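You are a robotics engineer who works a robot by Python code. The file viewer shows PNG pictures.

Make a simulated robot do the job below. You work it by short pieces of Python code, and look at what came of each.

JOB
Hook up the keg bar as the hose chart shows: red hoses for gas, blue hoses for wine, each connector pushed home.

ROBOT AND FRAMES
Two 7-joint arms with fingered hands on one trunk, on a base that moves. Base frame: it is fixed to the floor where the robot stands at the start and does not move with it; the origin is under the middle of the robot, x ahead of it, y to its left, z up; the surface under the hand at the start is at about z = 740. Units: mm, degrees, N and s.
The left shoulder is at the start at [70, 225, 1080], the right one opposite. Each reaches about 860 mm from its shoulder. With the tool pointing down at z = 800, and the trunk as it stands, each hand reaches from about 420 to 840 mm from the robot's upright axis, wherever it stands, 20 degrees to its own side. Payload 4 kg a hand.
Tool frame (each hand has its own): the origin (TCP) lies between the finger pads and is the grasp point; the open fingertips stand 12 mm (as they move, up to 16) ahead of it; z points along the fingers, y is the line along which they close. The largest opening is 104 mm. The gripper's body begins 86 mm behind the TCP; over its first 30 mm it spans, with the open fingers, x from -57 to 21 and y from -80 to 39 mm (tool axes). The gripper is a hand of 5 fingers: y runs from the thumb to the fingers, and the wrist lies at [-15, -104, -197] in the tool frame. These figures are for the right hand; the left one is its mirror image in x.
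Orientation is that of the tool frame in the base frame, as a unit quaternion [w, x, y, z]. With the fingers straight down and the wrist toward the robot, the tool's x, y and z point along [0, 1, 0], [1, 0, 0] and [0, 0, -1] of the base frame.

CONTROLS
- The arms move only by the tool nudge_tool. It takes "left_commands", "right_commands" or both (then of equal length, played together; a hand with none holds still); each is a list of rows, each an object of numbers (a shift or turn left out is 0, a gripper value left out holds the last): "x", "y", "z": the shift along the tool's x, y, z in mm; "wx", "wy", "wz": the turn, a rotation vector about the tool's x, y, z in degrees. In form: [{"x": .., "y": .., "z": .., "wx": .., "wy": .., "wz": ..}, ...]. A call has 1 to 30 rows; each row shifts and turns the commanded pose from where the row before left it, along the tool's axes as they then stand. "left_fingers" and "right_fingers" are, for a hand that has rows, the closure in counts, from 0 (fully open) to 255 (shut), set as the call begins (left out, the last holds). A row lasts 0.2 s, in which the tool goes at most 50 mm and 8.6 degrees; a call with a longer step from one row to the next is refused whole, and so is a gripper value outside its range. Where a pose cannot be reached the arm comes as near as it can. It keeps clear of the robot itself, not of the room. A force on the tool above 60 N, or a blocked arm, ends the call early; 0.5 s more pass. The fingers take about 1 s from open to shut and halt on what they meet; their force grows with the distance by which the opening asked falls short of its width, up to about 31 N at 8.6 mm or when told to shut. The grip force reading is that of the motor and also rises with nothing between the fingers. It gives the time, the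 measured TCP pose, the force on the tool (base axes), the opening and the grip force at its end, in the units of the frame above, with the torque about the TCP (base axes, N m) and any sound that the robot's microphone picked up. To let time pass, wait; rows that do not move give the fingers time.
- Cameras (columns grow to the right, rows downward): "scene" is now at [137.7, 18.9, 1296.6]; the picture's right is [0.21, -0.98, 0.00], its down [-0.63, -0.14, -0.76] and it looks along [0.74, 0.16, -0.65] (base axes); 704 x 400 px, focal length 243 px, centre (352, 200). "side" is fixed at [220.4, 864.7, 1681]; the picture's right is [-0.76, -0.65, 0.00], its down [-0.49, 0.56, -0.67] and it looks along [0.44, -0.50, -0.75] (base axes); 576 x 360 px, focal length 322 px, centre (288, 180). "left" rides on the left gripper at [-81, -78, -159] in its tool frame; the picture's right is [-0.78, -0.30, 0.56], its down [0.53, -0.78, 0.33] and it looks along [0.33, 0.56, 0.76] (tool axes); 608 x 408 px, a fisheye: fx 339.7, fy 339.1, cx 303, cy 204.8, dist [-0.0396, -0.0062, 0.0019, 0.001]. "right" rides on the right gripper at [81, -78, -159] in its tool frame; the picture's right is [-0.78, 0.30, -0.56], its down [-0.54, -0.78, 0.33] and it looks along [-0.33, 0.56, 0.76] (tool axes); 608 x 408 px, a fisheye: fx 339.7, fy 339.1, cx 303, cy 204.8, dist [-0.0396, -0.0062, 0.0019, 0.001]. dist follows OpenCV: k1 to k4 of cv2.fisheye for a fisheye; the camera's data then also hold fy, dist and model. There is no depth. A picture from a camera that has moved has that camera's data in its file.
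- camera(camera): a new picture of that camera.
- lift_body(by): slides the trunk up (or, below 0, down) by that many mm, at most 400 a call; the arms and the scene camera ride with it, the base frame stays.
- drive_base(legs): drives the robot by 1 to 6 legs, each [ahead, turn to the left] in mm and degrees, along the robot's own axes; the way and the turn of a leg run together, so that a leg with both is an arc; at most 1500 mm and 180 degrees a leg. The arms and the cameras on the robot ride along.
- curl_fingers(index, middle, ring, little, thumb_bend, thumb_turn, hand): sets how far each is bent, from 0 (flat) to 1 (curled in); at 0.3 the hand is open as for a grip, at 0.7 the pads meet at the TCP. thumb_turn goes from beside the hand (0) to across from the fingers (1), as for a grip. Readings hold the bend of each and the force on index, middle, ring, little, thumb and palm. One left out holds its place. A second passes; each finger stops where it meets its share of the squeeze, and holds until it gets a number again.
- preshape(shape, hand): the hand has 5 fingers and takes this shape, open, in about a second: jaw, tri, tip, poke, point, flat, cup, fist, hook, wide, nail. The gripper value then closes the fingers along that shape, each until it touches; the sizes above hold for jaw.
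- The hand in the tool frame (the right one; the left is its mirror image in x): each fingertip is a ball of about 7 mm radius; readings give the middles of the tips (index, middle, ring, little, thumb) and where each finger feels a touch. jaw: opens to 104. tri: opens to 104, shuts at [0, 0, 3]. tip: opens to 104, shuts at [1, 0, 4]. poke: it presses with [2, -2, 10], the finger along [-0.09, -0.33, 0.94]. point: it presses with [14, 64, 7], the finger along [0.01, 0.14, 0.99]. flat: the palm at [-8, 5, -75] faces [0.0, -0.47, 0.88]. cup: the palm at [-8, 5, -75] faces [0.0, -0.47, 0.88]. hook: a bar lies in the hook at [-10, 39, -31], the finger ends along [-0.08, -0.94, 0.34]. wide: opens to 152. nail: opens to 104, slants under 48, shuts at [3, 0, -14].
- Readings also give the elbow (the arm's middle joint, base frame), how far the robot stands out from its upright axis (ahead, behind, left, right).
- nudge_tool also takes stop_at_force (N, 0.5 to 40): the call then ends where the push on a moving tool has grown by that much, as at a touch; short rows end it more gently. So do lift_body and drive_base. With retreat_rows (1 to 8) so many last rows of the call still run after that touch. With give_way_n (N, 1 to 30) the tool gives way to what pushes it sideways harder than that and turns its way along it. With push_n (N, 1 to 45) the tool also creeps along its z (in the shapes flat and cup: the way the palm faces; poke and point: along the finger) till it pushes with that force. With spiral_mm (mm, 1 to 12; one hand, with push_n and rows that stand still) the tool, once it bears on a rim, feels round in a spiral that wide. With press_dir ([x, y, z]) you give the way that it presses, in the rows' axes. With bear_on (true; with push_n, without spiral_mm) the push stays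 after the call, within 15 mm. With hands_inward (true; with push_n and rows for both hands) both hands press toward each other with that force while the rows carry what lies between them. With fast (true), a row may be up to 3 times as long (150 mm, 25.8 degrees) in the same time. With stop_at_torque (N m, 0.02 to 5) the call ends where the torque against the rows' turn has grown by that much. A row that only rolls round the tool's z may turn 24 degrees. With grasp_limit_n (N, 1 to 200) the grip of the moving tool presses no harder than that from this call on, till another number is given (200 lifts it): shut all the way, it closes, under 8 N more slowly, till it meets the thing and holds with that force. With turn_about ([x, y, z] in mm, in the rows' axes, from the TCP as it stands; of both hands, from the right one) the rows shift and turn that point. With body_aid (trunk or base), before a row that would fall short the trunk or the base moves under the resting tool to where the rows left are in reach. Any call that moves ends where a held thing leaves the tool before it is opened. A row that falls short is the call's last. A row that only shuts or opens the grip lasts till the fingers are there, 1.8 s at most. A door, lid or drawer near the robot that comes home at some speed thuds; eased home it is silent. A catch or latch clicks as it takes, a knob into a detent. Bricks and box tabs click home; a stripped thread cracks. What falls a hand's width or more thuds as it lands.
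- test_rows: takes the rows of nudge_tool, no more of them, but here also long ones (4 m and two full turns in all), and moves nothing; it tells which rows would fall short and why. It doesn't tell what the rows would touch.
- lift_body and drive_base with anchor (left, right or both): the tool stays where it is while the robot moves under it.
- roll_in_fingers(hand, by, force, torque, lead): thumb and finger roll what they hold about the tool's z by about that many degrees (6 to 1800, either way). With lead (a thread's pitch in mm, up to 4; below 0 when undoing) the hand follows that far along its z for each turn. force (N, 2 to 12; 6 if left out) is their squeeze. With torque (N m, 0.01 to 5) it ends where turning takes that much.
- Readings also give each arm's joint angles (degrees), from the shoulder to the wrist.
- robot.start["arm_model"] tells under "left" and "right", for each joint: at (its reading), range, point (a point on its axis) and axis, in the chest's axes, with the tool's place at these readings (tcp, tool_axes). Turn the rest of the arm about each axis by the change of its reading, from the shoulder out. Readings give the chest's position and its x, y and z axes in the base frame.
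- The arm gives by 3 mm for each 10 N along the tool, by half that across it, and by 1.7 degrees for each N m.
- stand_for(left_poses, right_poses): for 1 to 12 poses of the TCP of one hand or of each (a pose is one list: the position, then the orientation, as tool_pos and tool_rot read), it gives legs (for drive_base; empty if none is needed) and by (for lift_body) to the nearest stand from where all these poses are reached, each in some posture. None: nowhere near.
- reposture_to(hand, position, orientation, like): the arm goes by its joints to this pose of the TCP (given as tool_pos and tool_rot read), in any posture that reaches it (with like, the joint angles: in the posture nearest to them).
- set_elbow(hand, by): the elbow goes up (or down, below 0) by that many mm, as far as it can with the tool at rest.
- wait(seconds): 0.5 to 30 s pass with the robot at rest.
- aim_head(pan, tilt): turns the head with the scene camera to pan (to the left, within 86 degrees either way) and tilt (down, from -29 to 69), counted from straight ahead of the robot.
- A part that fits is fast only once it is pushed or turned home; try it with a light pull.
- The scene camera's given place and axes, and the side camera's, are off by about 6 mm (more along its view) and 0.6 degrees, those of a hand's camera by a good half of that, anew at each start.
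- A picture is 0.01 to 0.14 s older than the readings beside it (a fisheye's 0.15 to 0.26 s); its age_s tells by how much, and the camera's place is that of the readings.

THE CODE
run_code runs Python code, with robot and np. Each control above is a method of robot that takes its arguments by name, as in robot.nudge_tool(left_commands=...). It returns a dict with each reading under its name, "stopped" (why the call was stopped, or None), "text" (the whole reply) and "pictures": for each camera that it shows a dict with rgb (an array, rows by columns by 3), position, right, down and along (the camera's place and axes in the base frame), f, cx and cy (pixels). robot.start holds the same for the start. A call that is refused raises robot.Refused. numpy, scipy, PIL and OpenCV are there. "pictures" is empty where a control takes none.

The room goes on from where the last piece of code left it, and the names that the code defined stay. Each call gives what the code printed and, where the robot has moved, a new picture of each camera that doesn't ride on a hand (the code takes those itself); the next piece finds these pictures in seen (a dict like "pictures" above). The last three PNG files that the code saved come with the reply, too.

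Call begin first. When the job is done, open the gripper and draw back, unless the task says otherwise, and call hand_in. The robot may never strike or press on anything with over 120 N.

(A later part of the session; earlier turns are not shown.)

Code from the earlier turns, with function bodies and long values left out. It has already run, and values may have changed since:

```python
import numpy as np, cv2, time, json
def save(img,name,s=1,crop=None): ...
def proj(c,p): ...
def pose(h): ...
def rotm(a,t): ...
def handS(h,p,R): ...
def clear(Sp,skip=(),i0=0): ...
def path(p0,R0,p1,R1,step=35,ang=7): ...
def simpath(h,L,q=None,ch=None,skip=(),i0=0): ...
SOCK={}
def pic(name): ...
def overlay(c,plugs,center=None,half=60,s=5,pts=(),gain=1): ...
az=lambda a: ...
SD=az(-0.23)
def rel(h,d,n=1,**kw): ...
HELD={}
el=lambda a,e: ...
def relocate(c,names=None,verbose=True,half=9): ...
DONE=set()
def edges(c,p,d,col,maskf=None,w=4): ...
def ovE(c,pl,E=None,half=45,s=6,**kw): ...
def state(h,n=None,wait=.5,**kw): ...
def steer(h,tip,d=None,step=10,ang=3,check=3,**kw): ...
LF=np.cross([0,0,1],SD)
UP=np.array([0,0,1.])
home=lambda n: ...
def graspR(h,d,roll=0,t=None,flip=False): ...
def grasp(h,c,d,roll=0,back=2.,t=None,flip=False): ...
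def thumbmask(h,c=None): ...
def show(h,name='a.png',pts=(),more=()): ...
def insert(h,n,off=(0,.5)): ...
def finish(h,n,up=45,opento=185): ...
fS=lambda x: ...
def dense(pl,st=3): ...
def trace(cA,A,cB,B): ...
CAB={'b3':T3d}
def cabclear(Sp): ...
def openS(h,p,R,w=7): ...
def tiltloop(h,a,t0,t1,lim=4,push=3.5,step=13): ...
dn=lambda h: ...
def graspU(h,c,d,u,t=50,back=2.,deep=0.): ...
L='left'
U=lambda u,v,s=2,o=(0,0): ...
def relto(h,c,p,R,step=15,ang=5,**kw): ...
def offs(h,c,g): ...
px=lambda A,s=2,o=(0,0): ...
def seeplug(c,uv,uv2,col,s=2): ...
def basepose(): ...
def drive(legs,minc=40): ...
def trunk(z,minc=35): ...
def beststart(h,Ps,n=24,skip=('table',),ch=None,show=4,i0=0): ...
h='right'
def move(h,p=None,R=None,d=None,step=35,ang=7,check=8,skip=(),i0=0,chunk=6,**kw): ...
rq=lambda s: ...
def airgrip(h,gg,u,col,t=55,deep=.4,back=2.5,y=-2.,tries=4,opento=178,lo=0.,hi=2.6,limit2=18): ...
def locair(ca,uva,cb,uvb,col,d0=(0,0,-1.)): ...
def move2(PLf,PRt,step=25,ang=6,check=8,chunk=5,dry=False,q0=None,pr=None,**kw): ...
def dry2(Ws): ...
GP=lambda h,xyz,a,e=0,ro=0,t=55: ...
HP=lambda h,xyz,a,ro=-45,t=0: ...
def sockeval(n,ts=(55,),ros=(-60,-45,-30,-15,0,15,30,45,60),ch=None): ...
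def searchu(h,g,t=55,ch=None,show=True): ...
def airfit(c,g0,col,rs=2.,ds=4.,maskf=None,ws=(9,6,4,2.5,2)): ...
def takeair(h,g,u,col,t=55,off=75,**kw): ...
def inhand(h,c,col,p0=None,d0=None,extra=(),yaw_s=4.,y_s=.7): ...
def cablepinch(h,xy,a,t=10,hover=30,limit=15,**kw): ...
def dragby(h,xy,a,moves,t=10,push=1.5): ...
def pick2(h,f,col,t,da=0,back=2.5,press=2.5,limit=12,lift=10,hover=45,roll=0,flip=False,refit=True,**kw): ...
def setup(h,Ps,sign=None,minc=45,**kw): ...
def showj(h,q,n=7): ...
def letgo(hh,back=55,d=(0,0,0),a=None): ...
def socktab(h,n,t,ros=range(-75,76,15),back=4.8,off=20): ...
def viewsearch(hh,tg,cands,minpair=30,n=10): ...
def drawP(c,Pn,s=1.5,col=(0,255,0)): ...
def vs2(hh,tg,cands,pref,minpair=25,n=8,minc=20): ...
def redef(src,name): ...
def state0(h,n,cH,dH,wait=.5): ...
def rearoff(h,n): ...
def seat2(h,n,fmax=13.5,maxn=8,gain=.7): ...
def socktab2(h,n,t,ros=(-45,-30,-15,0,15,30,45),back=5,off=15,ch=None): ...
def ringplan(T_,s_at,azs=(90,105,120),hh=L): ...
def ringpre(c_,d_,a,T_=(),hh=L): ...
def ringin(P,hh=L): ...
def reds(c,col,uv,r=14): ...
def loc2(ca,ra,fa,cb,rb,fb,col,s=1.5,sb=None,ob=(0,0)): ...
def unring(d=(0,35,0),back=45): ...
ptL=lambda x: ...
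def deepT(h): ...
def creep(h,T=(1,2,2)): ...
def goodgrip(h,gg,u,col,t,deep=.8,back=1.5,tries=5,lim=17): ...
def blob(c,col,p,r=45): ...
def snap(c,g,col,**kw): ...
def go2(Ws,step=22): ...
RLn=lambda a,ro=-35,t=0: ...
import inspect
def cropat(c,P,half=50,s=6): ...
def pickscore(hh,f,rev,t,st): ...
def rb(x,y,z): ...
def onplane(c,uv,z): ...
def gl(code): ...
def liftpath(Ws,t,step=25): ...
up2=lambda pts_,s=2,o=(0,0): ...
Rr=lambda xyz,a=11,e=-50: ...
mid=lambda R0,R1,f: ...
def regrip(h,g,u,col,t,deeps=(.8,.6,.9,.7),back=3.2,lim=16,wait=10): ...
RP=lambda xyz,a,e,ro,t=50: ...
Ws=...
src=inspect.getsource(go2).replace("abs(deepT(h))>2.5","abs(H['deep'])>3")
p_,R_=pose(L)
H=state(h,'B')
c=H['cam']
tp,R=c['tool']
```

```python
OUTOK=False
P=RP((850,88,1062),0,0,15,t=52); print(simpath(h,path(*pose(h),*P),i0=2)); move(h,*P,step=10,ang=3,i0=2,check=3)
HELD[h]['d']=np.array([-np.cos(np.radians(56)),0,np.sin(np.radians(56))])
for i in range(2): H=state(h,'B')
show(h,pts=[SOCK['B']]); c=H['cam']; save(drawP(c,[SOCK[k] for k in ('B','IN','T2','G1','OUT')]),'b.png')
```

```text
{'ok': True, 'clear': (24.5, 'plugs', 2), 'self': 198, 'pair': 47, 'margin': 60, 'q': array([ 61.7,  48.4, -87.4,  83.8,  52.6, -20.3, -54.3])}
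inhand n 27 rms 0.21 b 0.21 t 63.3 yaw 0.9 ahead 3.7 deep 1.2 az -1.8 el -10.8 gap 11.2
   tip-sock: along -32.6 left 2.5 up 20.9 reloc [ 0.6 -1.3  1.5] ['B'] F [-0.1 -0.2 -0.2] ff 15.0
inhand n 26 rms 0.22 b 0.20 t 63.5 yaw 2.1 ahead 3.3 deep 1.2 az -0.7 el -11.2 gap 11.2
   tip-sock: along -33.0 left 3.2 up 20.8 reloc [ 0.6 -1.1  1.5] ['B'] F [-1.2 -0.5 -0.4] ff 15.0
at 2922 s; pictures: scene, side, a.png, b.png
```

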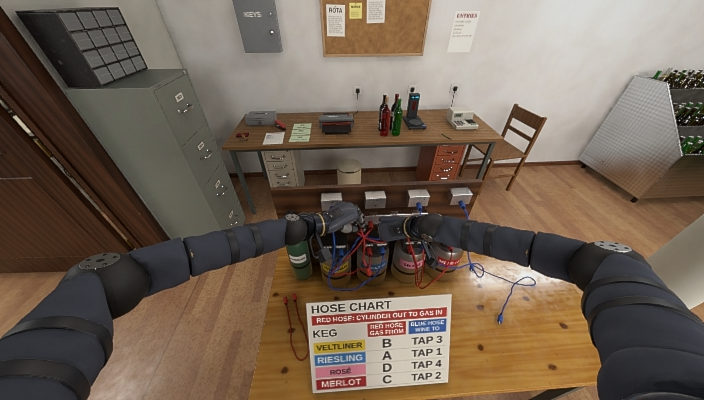

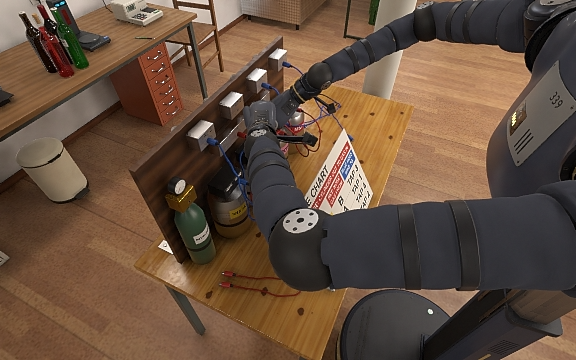

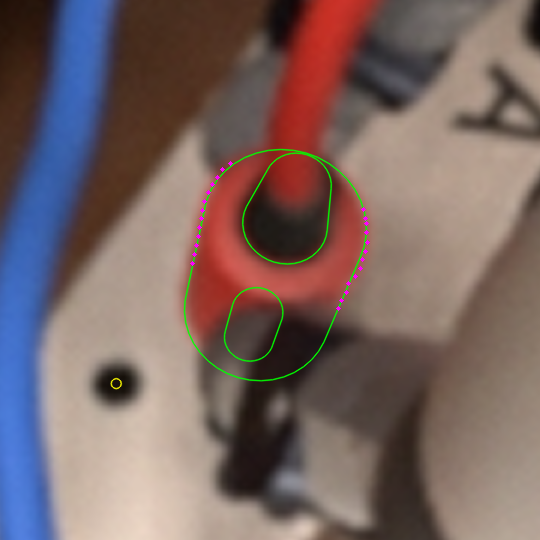

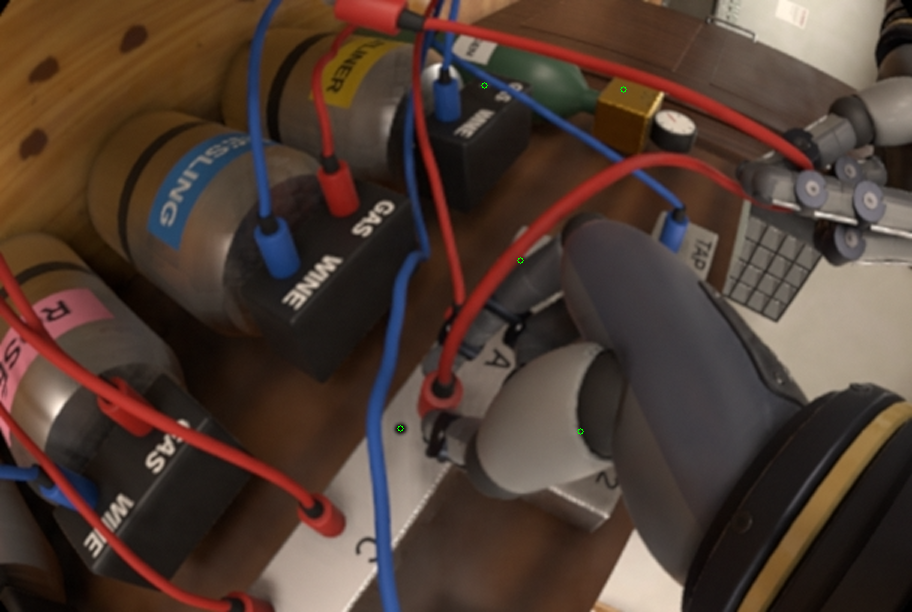

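```python
src=inspect.getsource(edges).replace("    return (U+k[j][:,None]*N)[ok]","""    Eo=U+k[j][:,None]*N; a=c['rgb'].astype(np.float32); s_=a.sum(2)+30
    om=((a[...,2]-a[...,0])/s_>.12) if col=='r' else ((a[...,0]-np.maximum(a[...,1],a[...,2])*1.6)/s_>.17)
    for dd in (2.,3.5):
        Q2=Eo+dd*N; ok&=map_coordinates(om.astype(np.float32),[Q2[:,1],Q2[:,0]],order=1,mode='nearest')<.3
    return Eo[ok]"""); redef(src,'edges')
LASTDP={}
src=inspect.getsource(relocate).replace("    if len(obs)<1: print('relocate: too few',len(obs)); return c\n    h=c['name']\n","""    h=c['name']; x0=LASTDP.get(h,np.zeros(6))
    if len(obs)<1:
        o=camfrom(c,HE[h],x0); p,R=c['tool']; o['tool']=(p+x0[:3],Rot.from_rotvec(np.radians(x0[3:])).as_matrix()@R); o['dp']=x0; return o
""").replace("x/np.array([1.2","(x-x0)/np.array([1.2").replace("least_squares(f,np.zeros(6)","least_squares(f,x0.copy()"); redef(src,'relocate')
p_,R_=pose(L); r=move(L,p_+[-5,0,-30],R_,step=10,stop_at_force=3); H=state(h,'B',wait=2)
steer(h,SOCK['B']-24*SD+UP*17,el(-.23,0),check=2); H=state(h,'B',wait=1); show(h,pts=[SOCK['B']]); save(np.hstack([H['cam']['rgb'],pic(L)['rgb']]),'b.png')
```

```text
inhand n 26 rms 0.17 b 0.30 t 61.9 yaw 1.4 ahead 3.7 deep 1.4 az -1.0 el -9.6 gap 11.2
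   tip-sock: along -32.6 left 3.1 up 21.6 reloc [ 0.6 -1.1  1.5] ['B'] F [-0.4  0.4  0.1] ff 15.0
inhand n 12 rms 0.10 b -0.01 t 64.5 yaw 1.1 ahead 5.0 deep 1.5 az -1.1 el -2.5 gap 11.2
   tip-sock: along -24.1 left -0.2 up 15.6 reloc [0. 0. 0.] None F [ 0.4 -0.6 -0.3] ff 15.0
at 2929 s; pictures: scene, side, a.png, b.png
```

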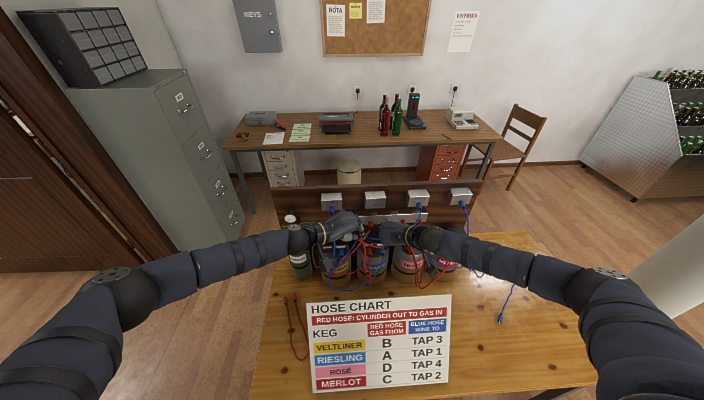

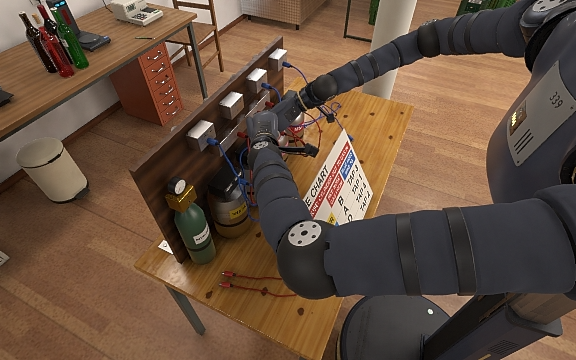

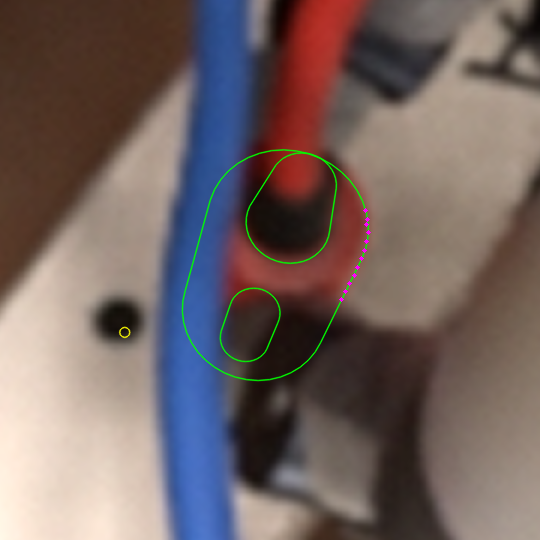

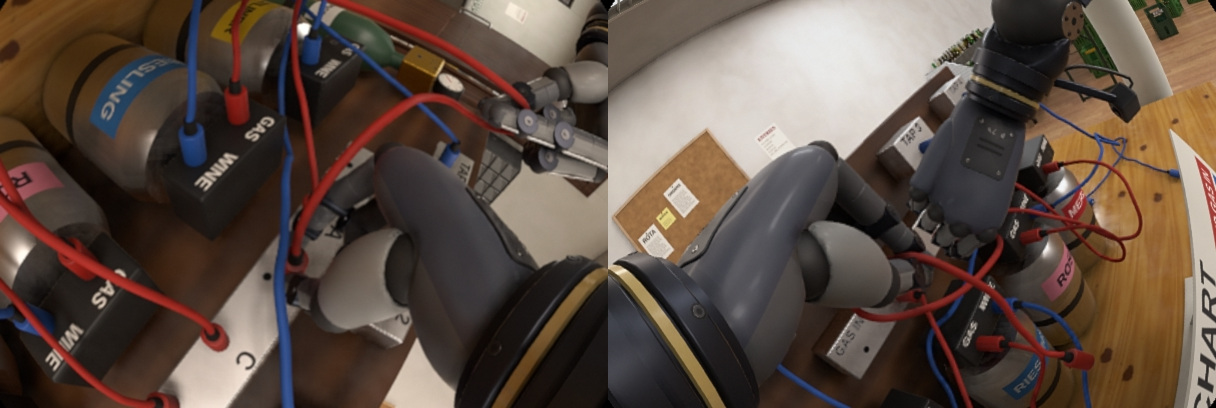

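```python
c=pic(h); u_=np.array(proj(c,SOCK['B'])); 
LASTDP[h]=np.array([.6,-1.1,1.5,0,0,0]); c=relocate(c,names=['T2']); print(np.array(proj(c,SOCK['B']))-u_)
H=state(h,'B'); steer(h,SOCK['B']-16*SD+UP*0,None,check=2); H=state(h,'B',wait=1); show(h,pts=[SOCK['B']]); save(np.hstack([H['cam']['rgb'],pic(L)['rgb']]),'b.png')
```

```text
[-0.8 -2.5]
inhand n 12 rms 0.17 b 0.02 t 64.0 yaw 0.3 ahead 5.1 deep 1.4 az -1.8 el -1.9 gap 11.2
   tip-sock: along -23.3 left -1.6 up 17.3 reloc [ 0.6 -1.1  1.5] None F [ 0.1 -0.   1. ] ff 15.1
inhand n 27 rms 0.40 b 0.31 t 64.1 yaw 0.8 ahead 3.7 deep 1.1 az -1.3 el -2.0 gap 11.2
   tip-sock: along -17.0 left 1.0 up -0.3 reloc [ 0.6 -1.1  1.5] None F [0.4 0.5 0.4] ff 15.1
at 2932 s; pictures: scene, side, a.png, b.png
```

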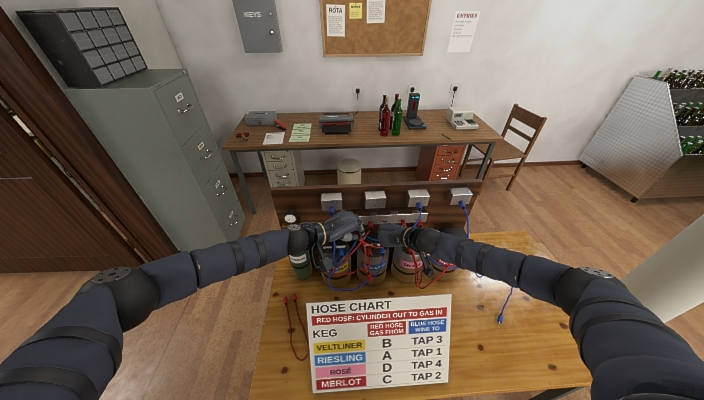

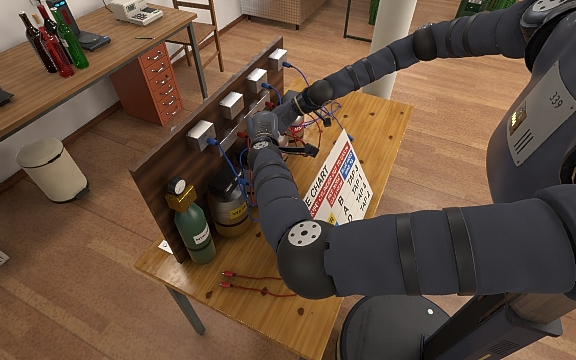

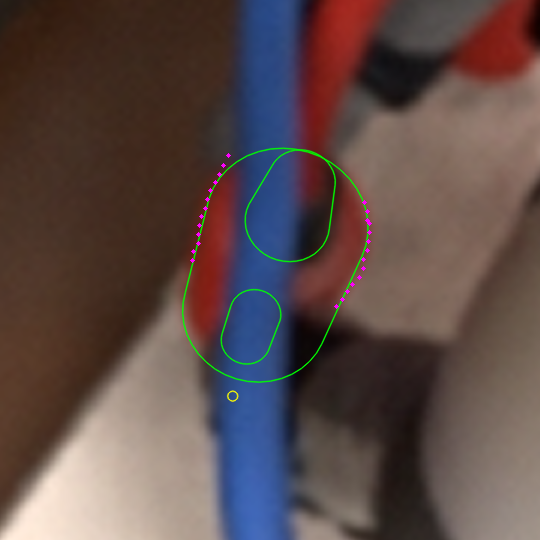

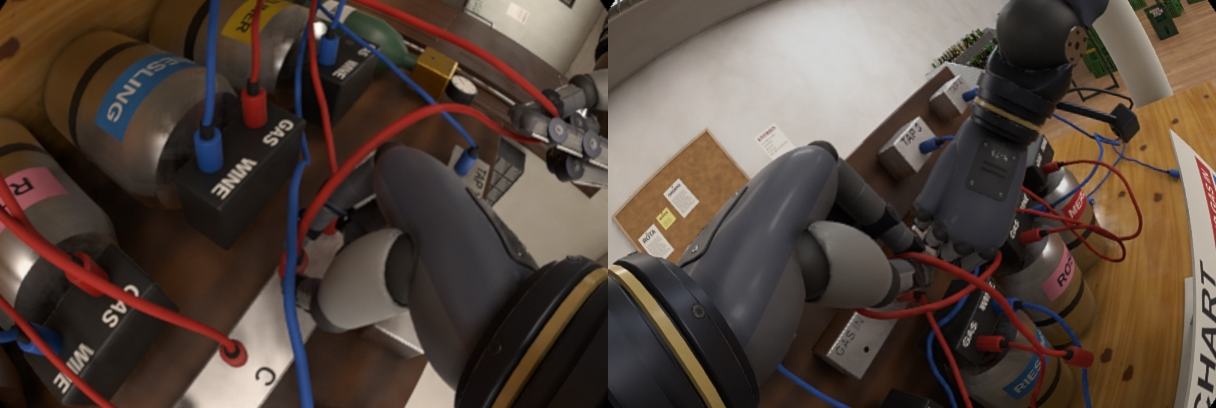

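```python
ok=insert(h,'B')
```

```text
inhand n 27 rms 0.22 b 0.19 t 63.3 yaw 1.3 ahead 3.1 deep 1.3 az 0.3 el 1.6 gap 11.2
   tip-sock: along -11.4 left 0.8 up 0.2 reloc [ 1.  -1.4  1.2] ['G1'] F [0.7 0.2 0. ] ff 15.0
inhand n 25 rms 0.13 b 0.26 t 61.3 yaw 0.1 ahead 3.8 deep 1.5 az -0.3 el 3.9 gap 11.2
   tip-sock: along -5.4 left 1.2 up 1.7 reloc [ 0.5 -1.   1.7] ['G1'] F [-0.5  0.1 -0.7] ff 14.9
   clearance at home (12.5, 'plugs', 3)
   feel: stopped in row 8 (ri [-2.4  0.9 -0.3]
inhand n 14 rms 0.19 b 0.02 t 63.0 yaw -0.0 ahead 3.8 deep 1.2 az -0.8 el 2.2 gap 11.3
   tip-sock: along 0.1 left 0.8 up -1.7 reloc [ 0.6 -1.1  1.5] None F [-2.1  0.2 -0.2] ff 15.9
seems to miss
at 2941 s; pictures: scene, side, a.png
```

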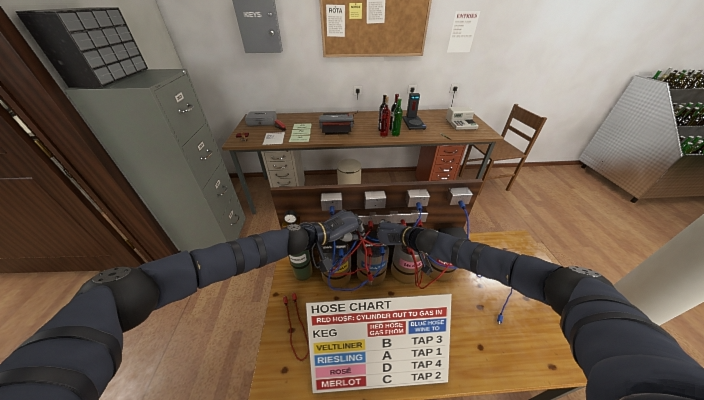

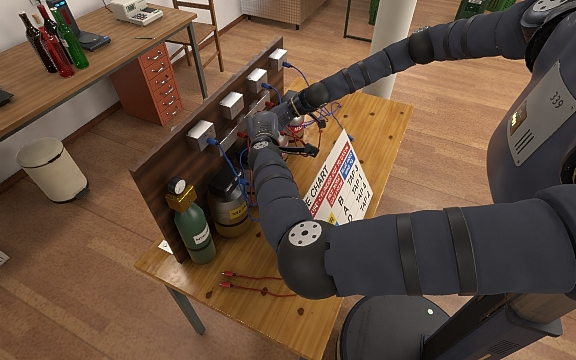

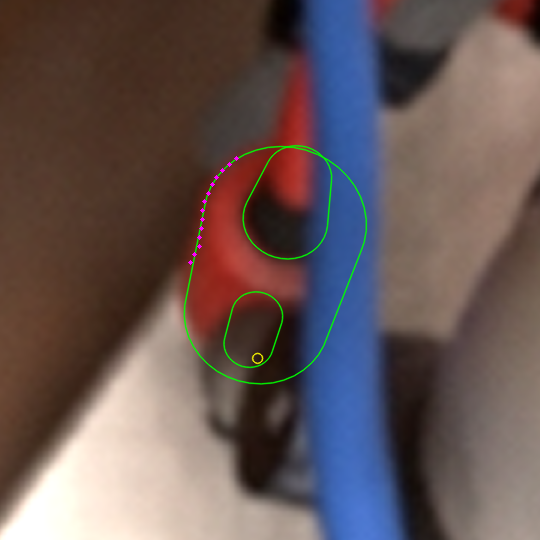

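```python
def probe(h,n,dl,du,back=3.,fw=9):
    rel(h,-SD*back,1); rel(h,LF*dl+UP*du,2); H=state(h,n,wait=.3)
    r=rel(h,SD*fw,fw,stop_at_force=4); H=state(h,n); d=(H['tip']-SOCK[n])@SD; print('probe depth %.1f'%d,(r['stopped'] or 'no stop')[:18],pose(h)[0]); return d
print(pose(h)[0]); d=probe(h,'B',0,1.6); show(h,pts=[SOCK['B']])
```

```text
[ 876.2   85.8 1035.3]
Traceback (most recent call last):
  File "code422", line 4, in <module>
    print(pose(h)[0]); d=probe(h,'B',0,1.6); show(h,pts=[SOCK['B']])
                         ~~~~~^^^^^^^^^^^^^
  File "code422", line 2, in probe
    rel(h,-SD*back,1); rel(h,LF*dl+UP*du,2); H=state(h,n,wait=.3)
                                               ~~~~~^^^^^^^^^^^^^
Refused: 0.3 is not a number from 0.5 to 30
at 2942 s; pictures: scene, side
```

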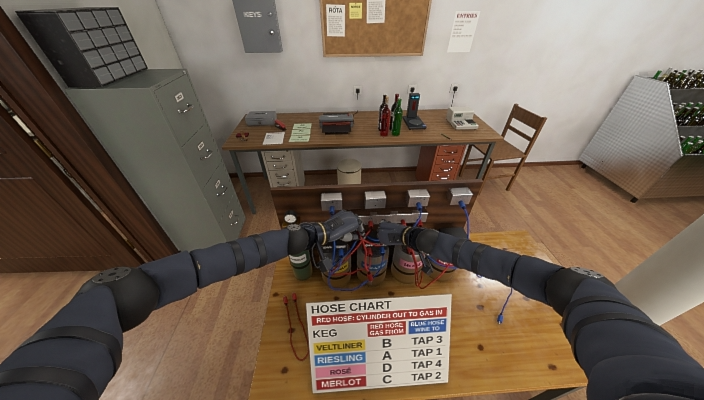

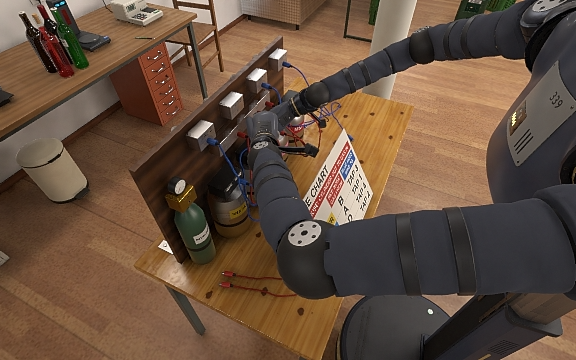

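```python
def probe(h,n,dl,du,back=3.,fw=9):
    if back: rel(h,-SD*back,1)
    if dl or du: rel(h,LF*dl+UP*du,2)
    H=state(h,n)
    r=rel(h,SD*fw,fw,stop_at_force=4); H=state(h,n); d=(H['tip']-SOCK[n])@SD; print('probe depth %.1f'%d,(r['stopped'] or 'no stop')[:18],pose(h)[0]); return d
d=probe(h,'B',0,0,back=0); show(h,pts=[SOCK['B']])
```

```text
inhand n 13 rms 0.20 b 0.02 t 63.2 yaw 0.1 ahead 3.8 deep 1.2 az -0.9 el 1.9 gap 11.3
   tip-sock: along -0.9 left -0.4 up -1.3 reloc [ 0.7 -1.   2. ] ['G1'] F [-0.3  1.1  0.1] ff 15.6
inhand n 14 rms 0.14 b 0.02 t 64.1 yaw 0.1 ahead 3.7 deep 1.2 az -1.1 el 1.0 gap 11.3
   tip-sock: along 0.6 left 1.2 up -1.7 reloc [ 0.6 -1.1  1.5] None F [-2.4  1.4  0.5] ff 16.3
probe depth 0.6 stopped in row 7 ( [ 877.6   87.4 1035.5]
at 2945 s; pictures: scene, side, a.png
```

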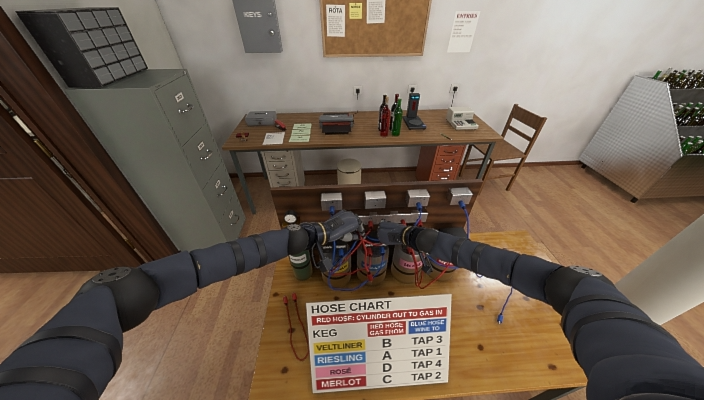

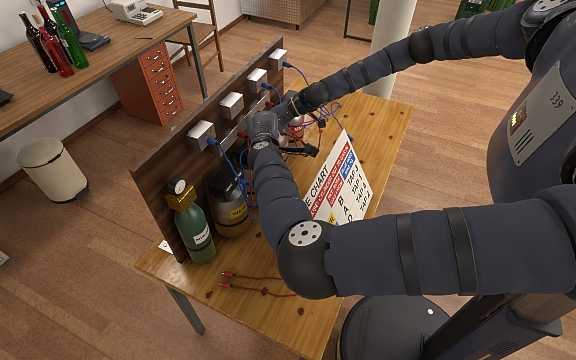

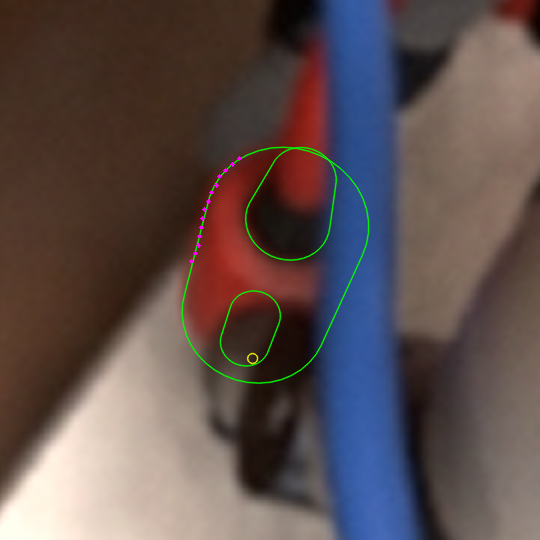

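```python
def align(h,n,al=-4.,off=(.6,0.),tol=.5,maxn=6):
    for i in range(maxn):
        H=HELD[h]; e=H['tip']-SOCK[n]; el_,eu=e@LF-off[0],e[2]-off[1]
        if abs(el_)<tol and abs(eu)<tol and e@SD<-1.5: return True
        rel(h,-(LF*el_+UP*eu)*.85+SD*(al-e@SD)*.8,2); H=state(h,n)
    return False
rel(h,-SD*5,2); H=state(h,'B'); print(align(h,'B',off=(.5,.3))); d=probe(h,'B',0,0,back=0,fw=12); show(h,pts=[SOCK['B']])
```

```text
inhand n 13 rms 0.15 b -0.00 t 63.2 yaw 0.1 ahead 3.9 deep 1.2 az -0.8 el 2.0 gap 11.3
   tip-sock: along -3.2 left 0.5 up -0.5 reloc [ 1.4 -1.3  2.1] ['G1'] F [ 0.1 -0.3  0.7] ff 15.6
inhand n 13 rms 0.19 b 0.01 t 62.9 yaw 0.2 ahead 4.0 deep 1.3 az -0.7 el 2.3 gap 11.3
   tip-sock: along -4.1 left 0.5 up -0.3 reloc [ 0.7 -1.   1.8] ['G1'] F [-0.7 -0.2  0.1] ff 15.8
inhand n 12 rms 0.18 b -0.03 t 61.1 yaw -0.0 ahead 4.2 deep 1.5 az -0.5 el 4.0 gap 11.3
   tip-sock: along -3.9 left 0.7 up 0.8 reloc [ 0.8 -1.   2. ] ['G1'] F [-0.3 -0.  -0.7] ff 15.6
inhand n 12 rms 0.22 b 0.01 t 62.2 yaw -0.2 ahead 3.9 deep 1.4 az -1.0 el 3.0 gap 11.3
   tip-sock: along -4.3 left 0.5 up 0.2 reloc [ 0.7 -1.   1.8] ['G1'] F [-0.2 -0.1  0.3] ff 15.7
True
inhand n 12 rms 0.13 b -0.01 t 62.1 yaw -0.2 ahead 3.7 deep 1.5 az -0.9 el 3.1 gap 11.3
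   tip-sock: along -4.4 left 0.5 up 0.2 reloc [ 0.7 -1.1  1.8] ['G1'] F [-0.   0.3 -0.3] ff 15.6
inhand n 12 rms 0.07 b 0.00 t 61.7 yaw 0.3 ahead 3.7 deep 0.5 az -0.2 el 3.4 gap 11.3
   tip-sock: along 0.7 left -0.6 up -0.2 reloc [ 0.6 -1.1  1.5] None F [-1.4  0.1  0.9] ff 15.4
probe depth 0.7 stopped in row 9 ( [ 876.2   83.7 1036.7]
at 2953 s; pictures: scene, side, a.png
```

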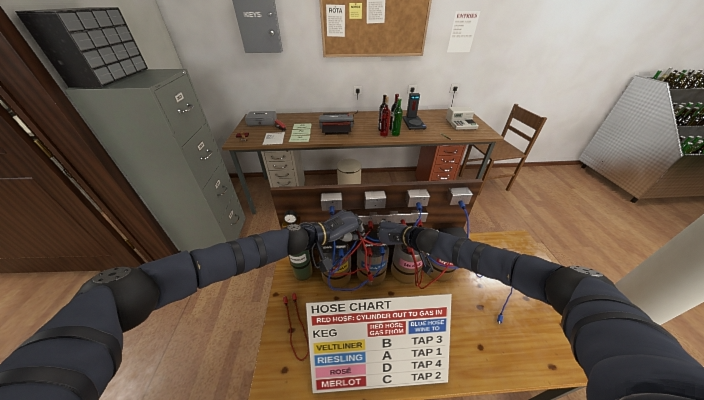

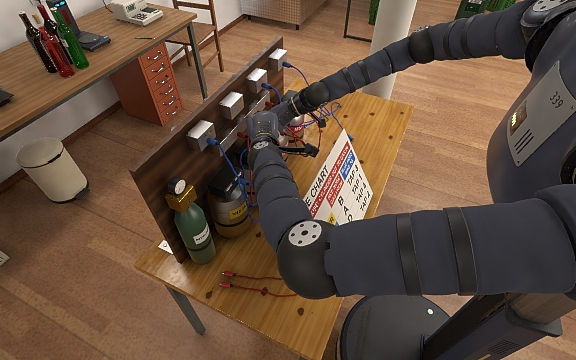

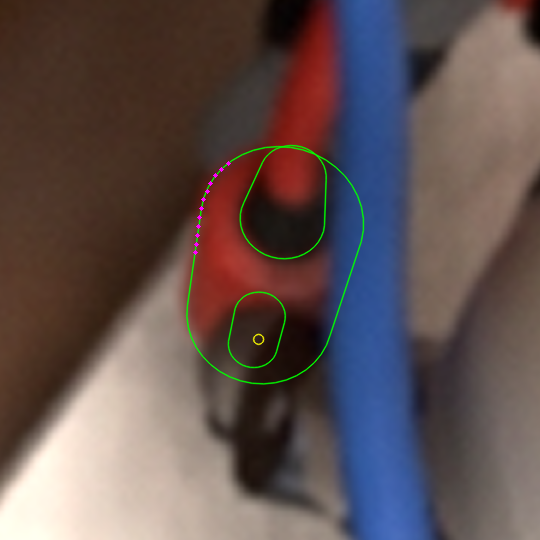

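```python
rel(h,-SD*7,3); H=state(h,'B')
def rollabout(h,ang,step=3):
    H=HELD[h]; tp,R=H['cam']['tool']; Q=rotm(SD,np.radians(ang)); p1=H['tip']+Q@(tp-H['tip']); R1=Q@R
    s=simpath(h,path(tp,R,p1,R1,10,step),i0=2); print(s['clear'],s['pair'],cabclear(handS(h,p1,R1)))
    if s['clear'][0]<3 or s['pair']<10: raise Exception('tight')
    relto(h,H['cam'],p1,R1,10,step)
R0=pose(h)[1]; print((rotm(SD,np.radians(12))@graspR(h,SD,15,t=60)-graspR(h,SD,3,t=60)).round(2))
rollabout(h,12); H=state(h,'B',wait=1); show(h,pts=[SOCK['B']])
```

```text
inhand n 12 rms 0.11 b 0.01 t 62.1 yaw 0.4 ahead 4.0 deep 0.4 az -0.3 el 3.0 gap 11.3
   tip-sock: along -4.3 left -0.4 up 0.3 reloc [ 0.7 -1.1  1.8] ['G1'] F [-0.2  0.1  0.3] ff 15.7
[[ 0. -0. -0.]
 [-0.  0. -0.]
 [-0.  0. -0.]]
(18.6, 'plugs', 10) 64 {'b3': (107, 18), 'r3': (74, 18), 'b1': (-2, 11), 'r4': (25, 10), 'r2': (29, 2), 'b2': (72, 3)}
inhand n 12 rms 0.14 b -0.00 t 60.8 yaw -0.2 ahead 3.7 deep 0.7 az -1.3 el 4.3 gap 11.3
   tip-sock: along -5.4 left -0.4 up 0.1 reloc [ 0.6 -1.1  1.5] None F [ 0.4 -0.   1. ] ff 15.5
at 2958 s; pictures: scene, side, a.png
```

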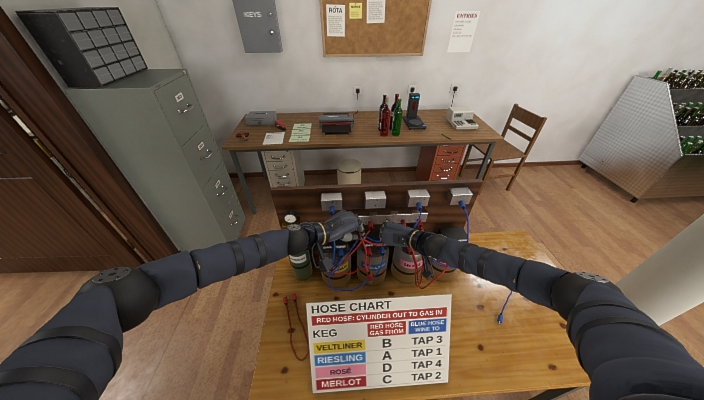

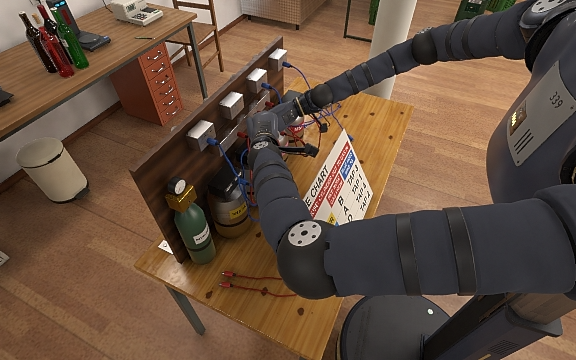

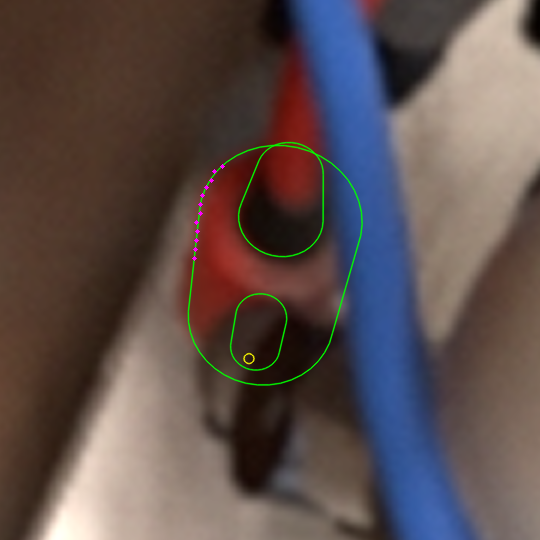

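```python
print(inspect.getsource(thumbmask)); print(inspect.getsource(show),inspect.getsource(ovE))
c=HELD[h]['cam']; u=np.array(proj(c,HELD[h]['p'])).round().astype(int); print(u)
im=np.clip(c['rgb'][u[1]-30:u[1]+30,u[0]-30:u[0]+30].astype(float)*1.6,0,255).astype(np.uint8); save(cv2.resize(im,None,fx=14,fy=14,interpolation=cv2.INTER_CUBIC),'a.png')
```

```text
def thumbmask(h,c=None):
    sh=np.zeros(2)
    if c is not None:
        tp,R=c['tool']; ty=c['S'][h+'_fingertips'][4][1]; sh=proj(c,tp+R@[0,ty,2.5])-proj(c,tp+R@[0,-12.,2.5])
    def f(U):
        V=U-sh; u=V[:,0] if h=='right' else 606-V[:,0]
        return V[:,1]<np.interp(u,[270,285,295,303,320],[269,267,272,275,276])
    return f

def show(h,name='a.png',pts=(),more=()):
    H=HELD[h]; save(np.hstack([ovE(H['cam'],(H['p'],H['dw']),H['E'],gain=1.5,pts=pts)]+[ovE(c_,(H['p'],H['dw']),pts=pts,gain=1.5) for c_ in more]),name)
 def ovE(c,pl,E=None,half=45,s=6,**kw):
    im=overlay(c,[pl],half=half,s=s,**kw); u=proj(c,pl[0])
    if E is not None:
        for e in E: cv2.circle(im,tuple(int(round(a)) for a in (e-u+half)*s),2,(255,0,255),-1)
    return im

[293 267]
at 2958 s; pictures: a.png
```

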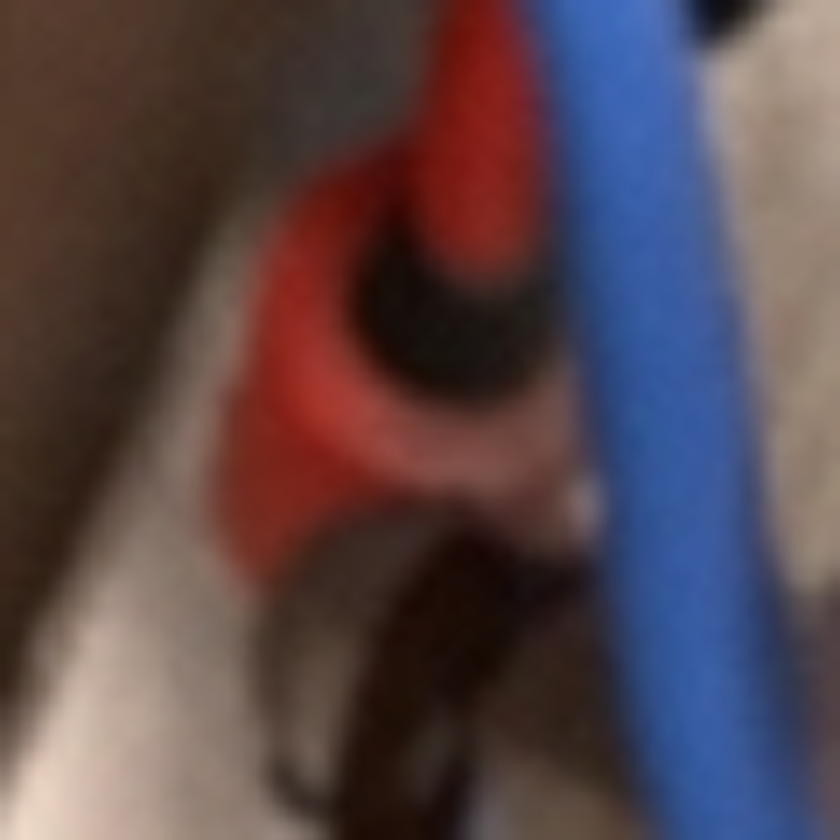

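```python
src=inspect.getsource(thumbmask).replace("[270,285,295,303,320],[269,267,272,275,276]","[270,280.5,282.5,286,295,303,320],[279,278,274,269,272,275,276]"); redef(src,'thumbmask')
for i in range(3): H=state(h,'B')
show(h,pts=[SOCK['B']]); print(pose(h)[0])
```

```text
inhand n 20 rms 0.25 b -0.03 t 62.9 yaw 0.5 ahead 3.4 deep 0.5 az -0.7 el 2.2 gap 11.3
   tip-sock: along -5.3 left -0.2 up -0.7 reloc [ 0.6 -1.1  1.5] None F [-0.6 -0.   0.2] ff 15.5
inhand n 20 rms 0.27 b -0.10 t 64.1 yaw 4.4 ahead 2.6 deep 0.3 az 3.1 el 0.8 gap 11.3
   tip-sock: along -6.1 left 1.3 up -1.4 reloc [ 0.6 -1.1  1.5] None F [-0.8  0.3 -0.1] ff 15.4
inhand n 19 rms 0.19 b -0.07 t 63.5 yaw 4.3 ahead 1.9 deep 0.4 az 3.0 el 1.4 gap 11.3
   tip-sock: along -7.0 left 1.3 up -1.4 reloc [ 0.6 -1.1  1.5] None F [-0.2 -0.6 -0.7] ff 15.5
[ 871.1   84.2 1035.8]
at 2959 s; pictures: scene, side, a.png
```

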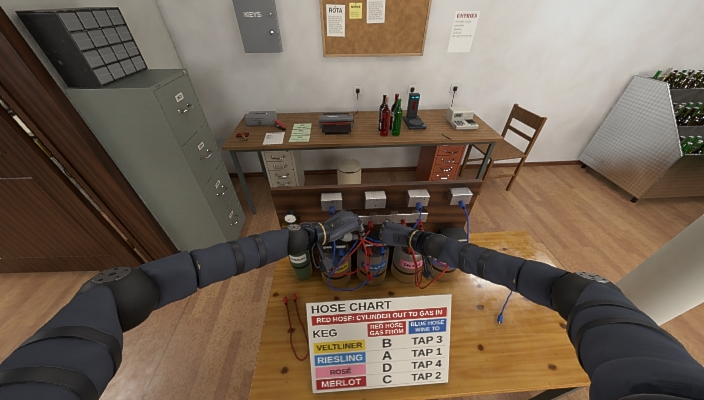

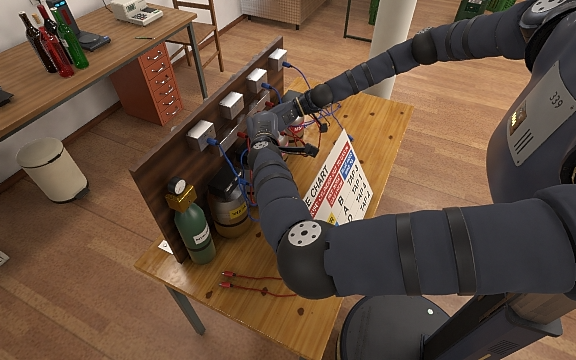

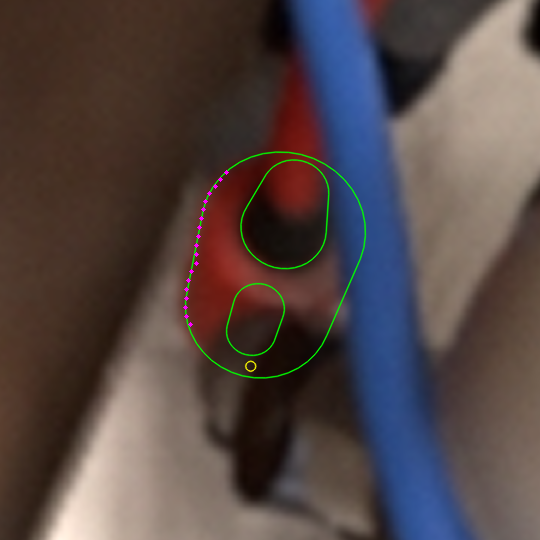

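```python
print(align(h,'B',off=(.4,.1))); d=probe(h,'B',0,0,back=0,fw=12); show(h,pts=[SOCK['B']])
```

```text
inhand n 20 rms 0.17 b -0.04 t 63.7 yaw 1.6 ahead 1.8 deep 0.5 az 0.4 el 1.3 gap 11.3
   tip-sock: along -4.1 left -0.4 up 0.6 reloc [ 0.9 -1.4  2.2] ['IN'] F [-0.   0.3  0.2] ff 15.5
inhand n 20 rms 0.26 b -0.03 t 63.1 yaw 0.4 ahead 2.8 deep 0.6 az -0.8 el 2.0 gap 11.3
   tip-sock: along -3.8 left -0.8 up -0.4 reloc [ 0.6 -1.1  1.5] None F [ 0.1  0.4 -0.4] ff 15.4
inhand n 20 rms 0.32 b -0.02 t 63.0 yaw 1.5 ahead 2.7 deep 0.5 az 0.3 el 2.0 gap 11.3
   tip-sock: along -4.7 left 0.5 up 0.3 reloc [ 0.6 -1.1  1.5] None F [-0.2 -0.1 -0.2] ff 15.5
True
inhand n 19 rms 0.22 b 0.01 t 61.9 yaw -0.1 ahead 3.6 deep 0.6 az -1.2 el 3.1 gap 11.3
   tip-sock: along -3.8 left -0.2 up 0.9 reloc [ 0.6 -1.1  1.5] None F [-0.6  0.5  0.1] ff 15.5
inhand n 21 rms 0.25 b -0.16 t 62.7 yaw -0.9 ahead 3.2 deep 0.7 az -2.2 el 2.5 gap 11.3
   tip-sock: along 3.2 left -1.8 up 0.3 reloc [ 0.6 -1.1  1.5] None F [-1.4 -1.5  0.9] ff 15.1
probe depth 3.2 stopped in row 10  [ 880.6   83.4 1036.6]
at 2966 s; pictures: scene, side, a.png
```

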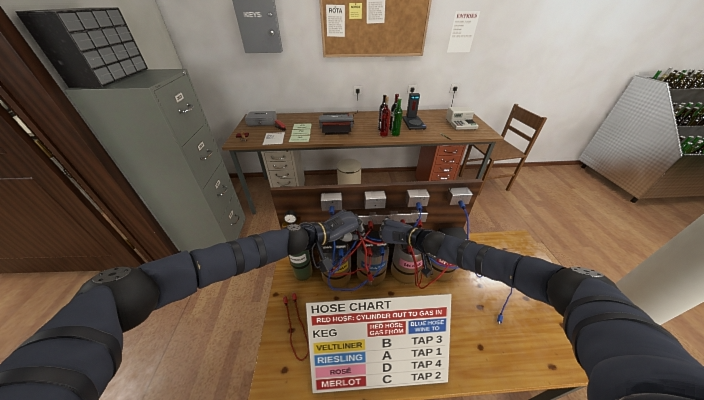

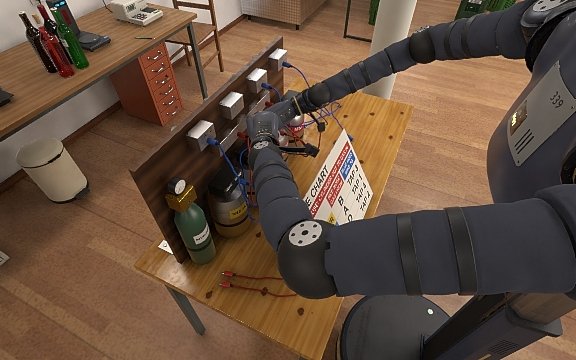

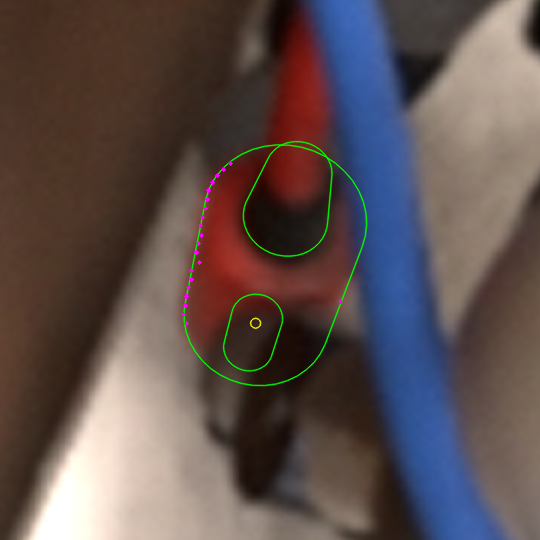

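```python
src=inspect.getsource(seat2).replace("gain=.7)","gain=.7,lo=1.1,uo=-.5)").replace("l-=1.1; u+=.5;","l-=lo; u-=uo;"); redef(src,'seat2')
ok=seat2(h,'B',lo=-1.,uo=0.,maxn=7); print(ok); show(h,pts=[SOCK['B']])
```

```text
rear left 0.4 up -1.2 depth 3.2 fw 3.5
inhand n 22 rms 0.25 b 0.11 t 64.8 yaw 1.4 ahead 2.3 deep 0.7 az -0.1 el 0.3 gap 11.3
   tip-sock: along 3.3 left 0.4 up 1.6 reloc [ 0.3 -0.8  1.5] ['IN'] F [-5.5 -1.4  0.3] ff 15.6
   rear left 1.3 up 1.5 depth 3.3 fw 3.5
inhand n 20 rms 0.16 b -0.01 t 62.9 yaw 0.6 ahead 2.3 deep 0.7 az -0.6 el 2.1 gap 11.3
   tip-sock: along 4.4 left -0.7 up 1.2 reloc [ 0.6 -1.1  1.5] None F [-8.1 -1.8  0.2] ff 16.4
   rear left 0.5 up -0.1 depth 4.4 fw 2.9
inhand n 19 rms 0.18 b -0.00 t 60.6 yaw 0.6 ahead 2.8 deep 0.7 az -0.6 el 4.5 gap 11.4
   tip-sock: along 6.4 left -1.8 up 1.0 reloc [ 0.6 -1.1  1.5] None F [-10.8  -0.9   1.8] ff 16.5
   rear left -0.6 up -1.7 depth 6.5 fw 1.9
  >> 2971.1 ['heard: snap']
inhand n 21 rms 0.24 b 0.02 t 63.2 yaw -0.3 ahead 2.4 deep 0.7 az -1.5 el 1.9 gap 11.7
   tip-sock: along 9.1 left -0.9 up 1.6 reloc [ 0.1 -0.6  2.2] ['IN'] F [-9.  -0.8  1.6] ff 16.5
True
at 2972 s; pictures: scene, side, a.png
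```

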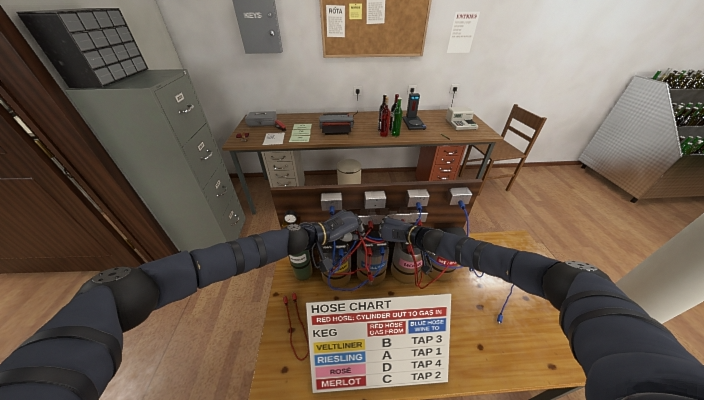

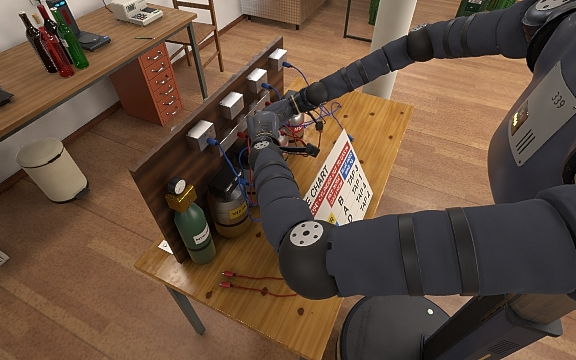

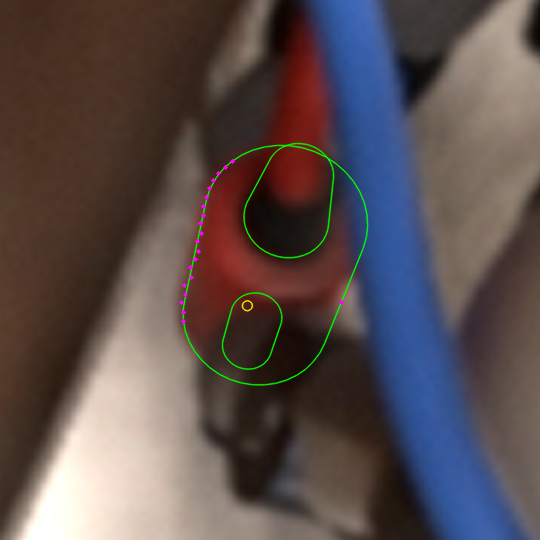

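```python
finish(h,'B',up=35,opento=195); c=pic(h); save(np.hstack([c['rgb'],pic(L)['rgb']]),'b.png'); print(DONE,pose(h)[0],pose(L)[0])
```

```text
inhand n 19 rms 0.28 b 0.01 t 62.4 yaw -1.1 ahead 4.1 deep 0.9 az -2.4 el 2.9 gap 11.5
   tip-sock: along 9.3 left -2.1 up 2.2 reloc [ 1.1 -1.6  2. ] ['IN'] F [3.3 0.8 0.2] ff 15.3
pull test [2.9 0.  0.2] 9.3
{'G3', 'T1', 'T4', 'G4', 'W2', 'C', 'T3', 'G2', 'B', 'W1', 'W3', 'D', 'A'} [ 861.5   84.  1072.5] [ 769.4  189.7 1118.9]
at 2980 s; pictures: scene, side, b.png
```

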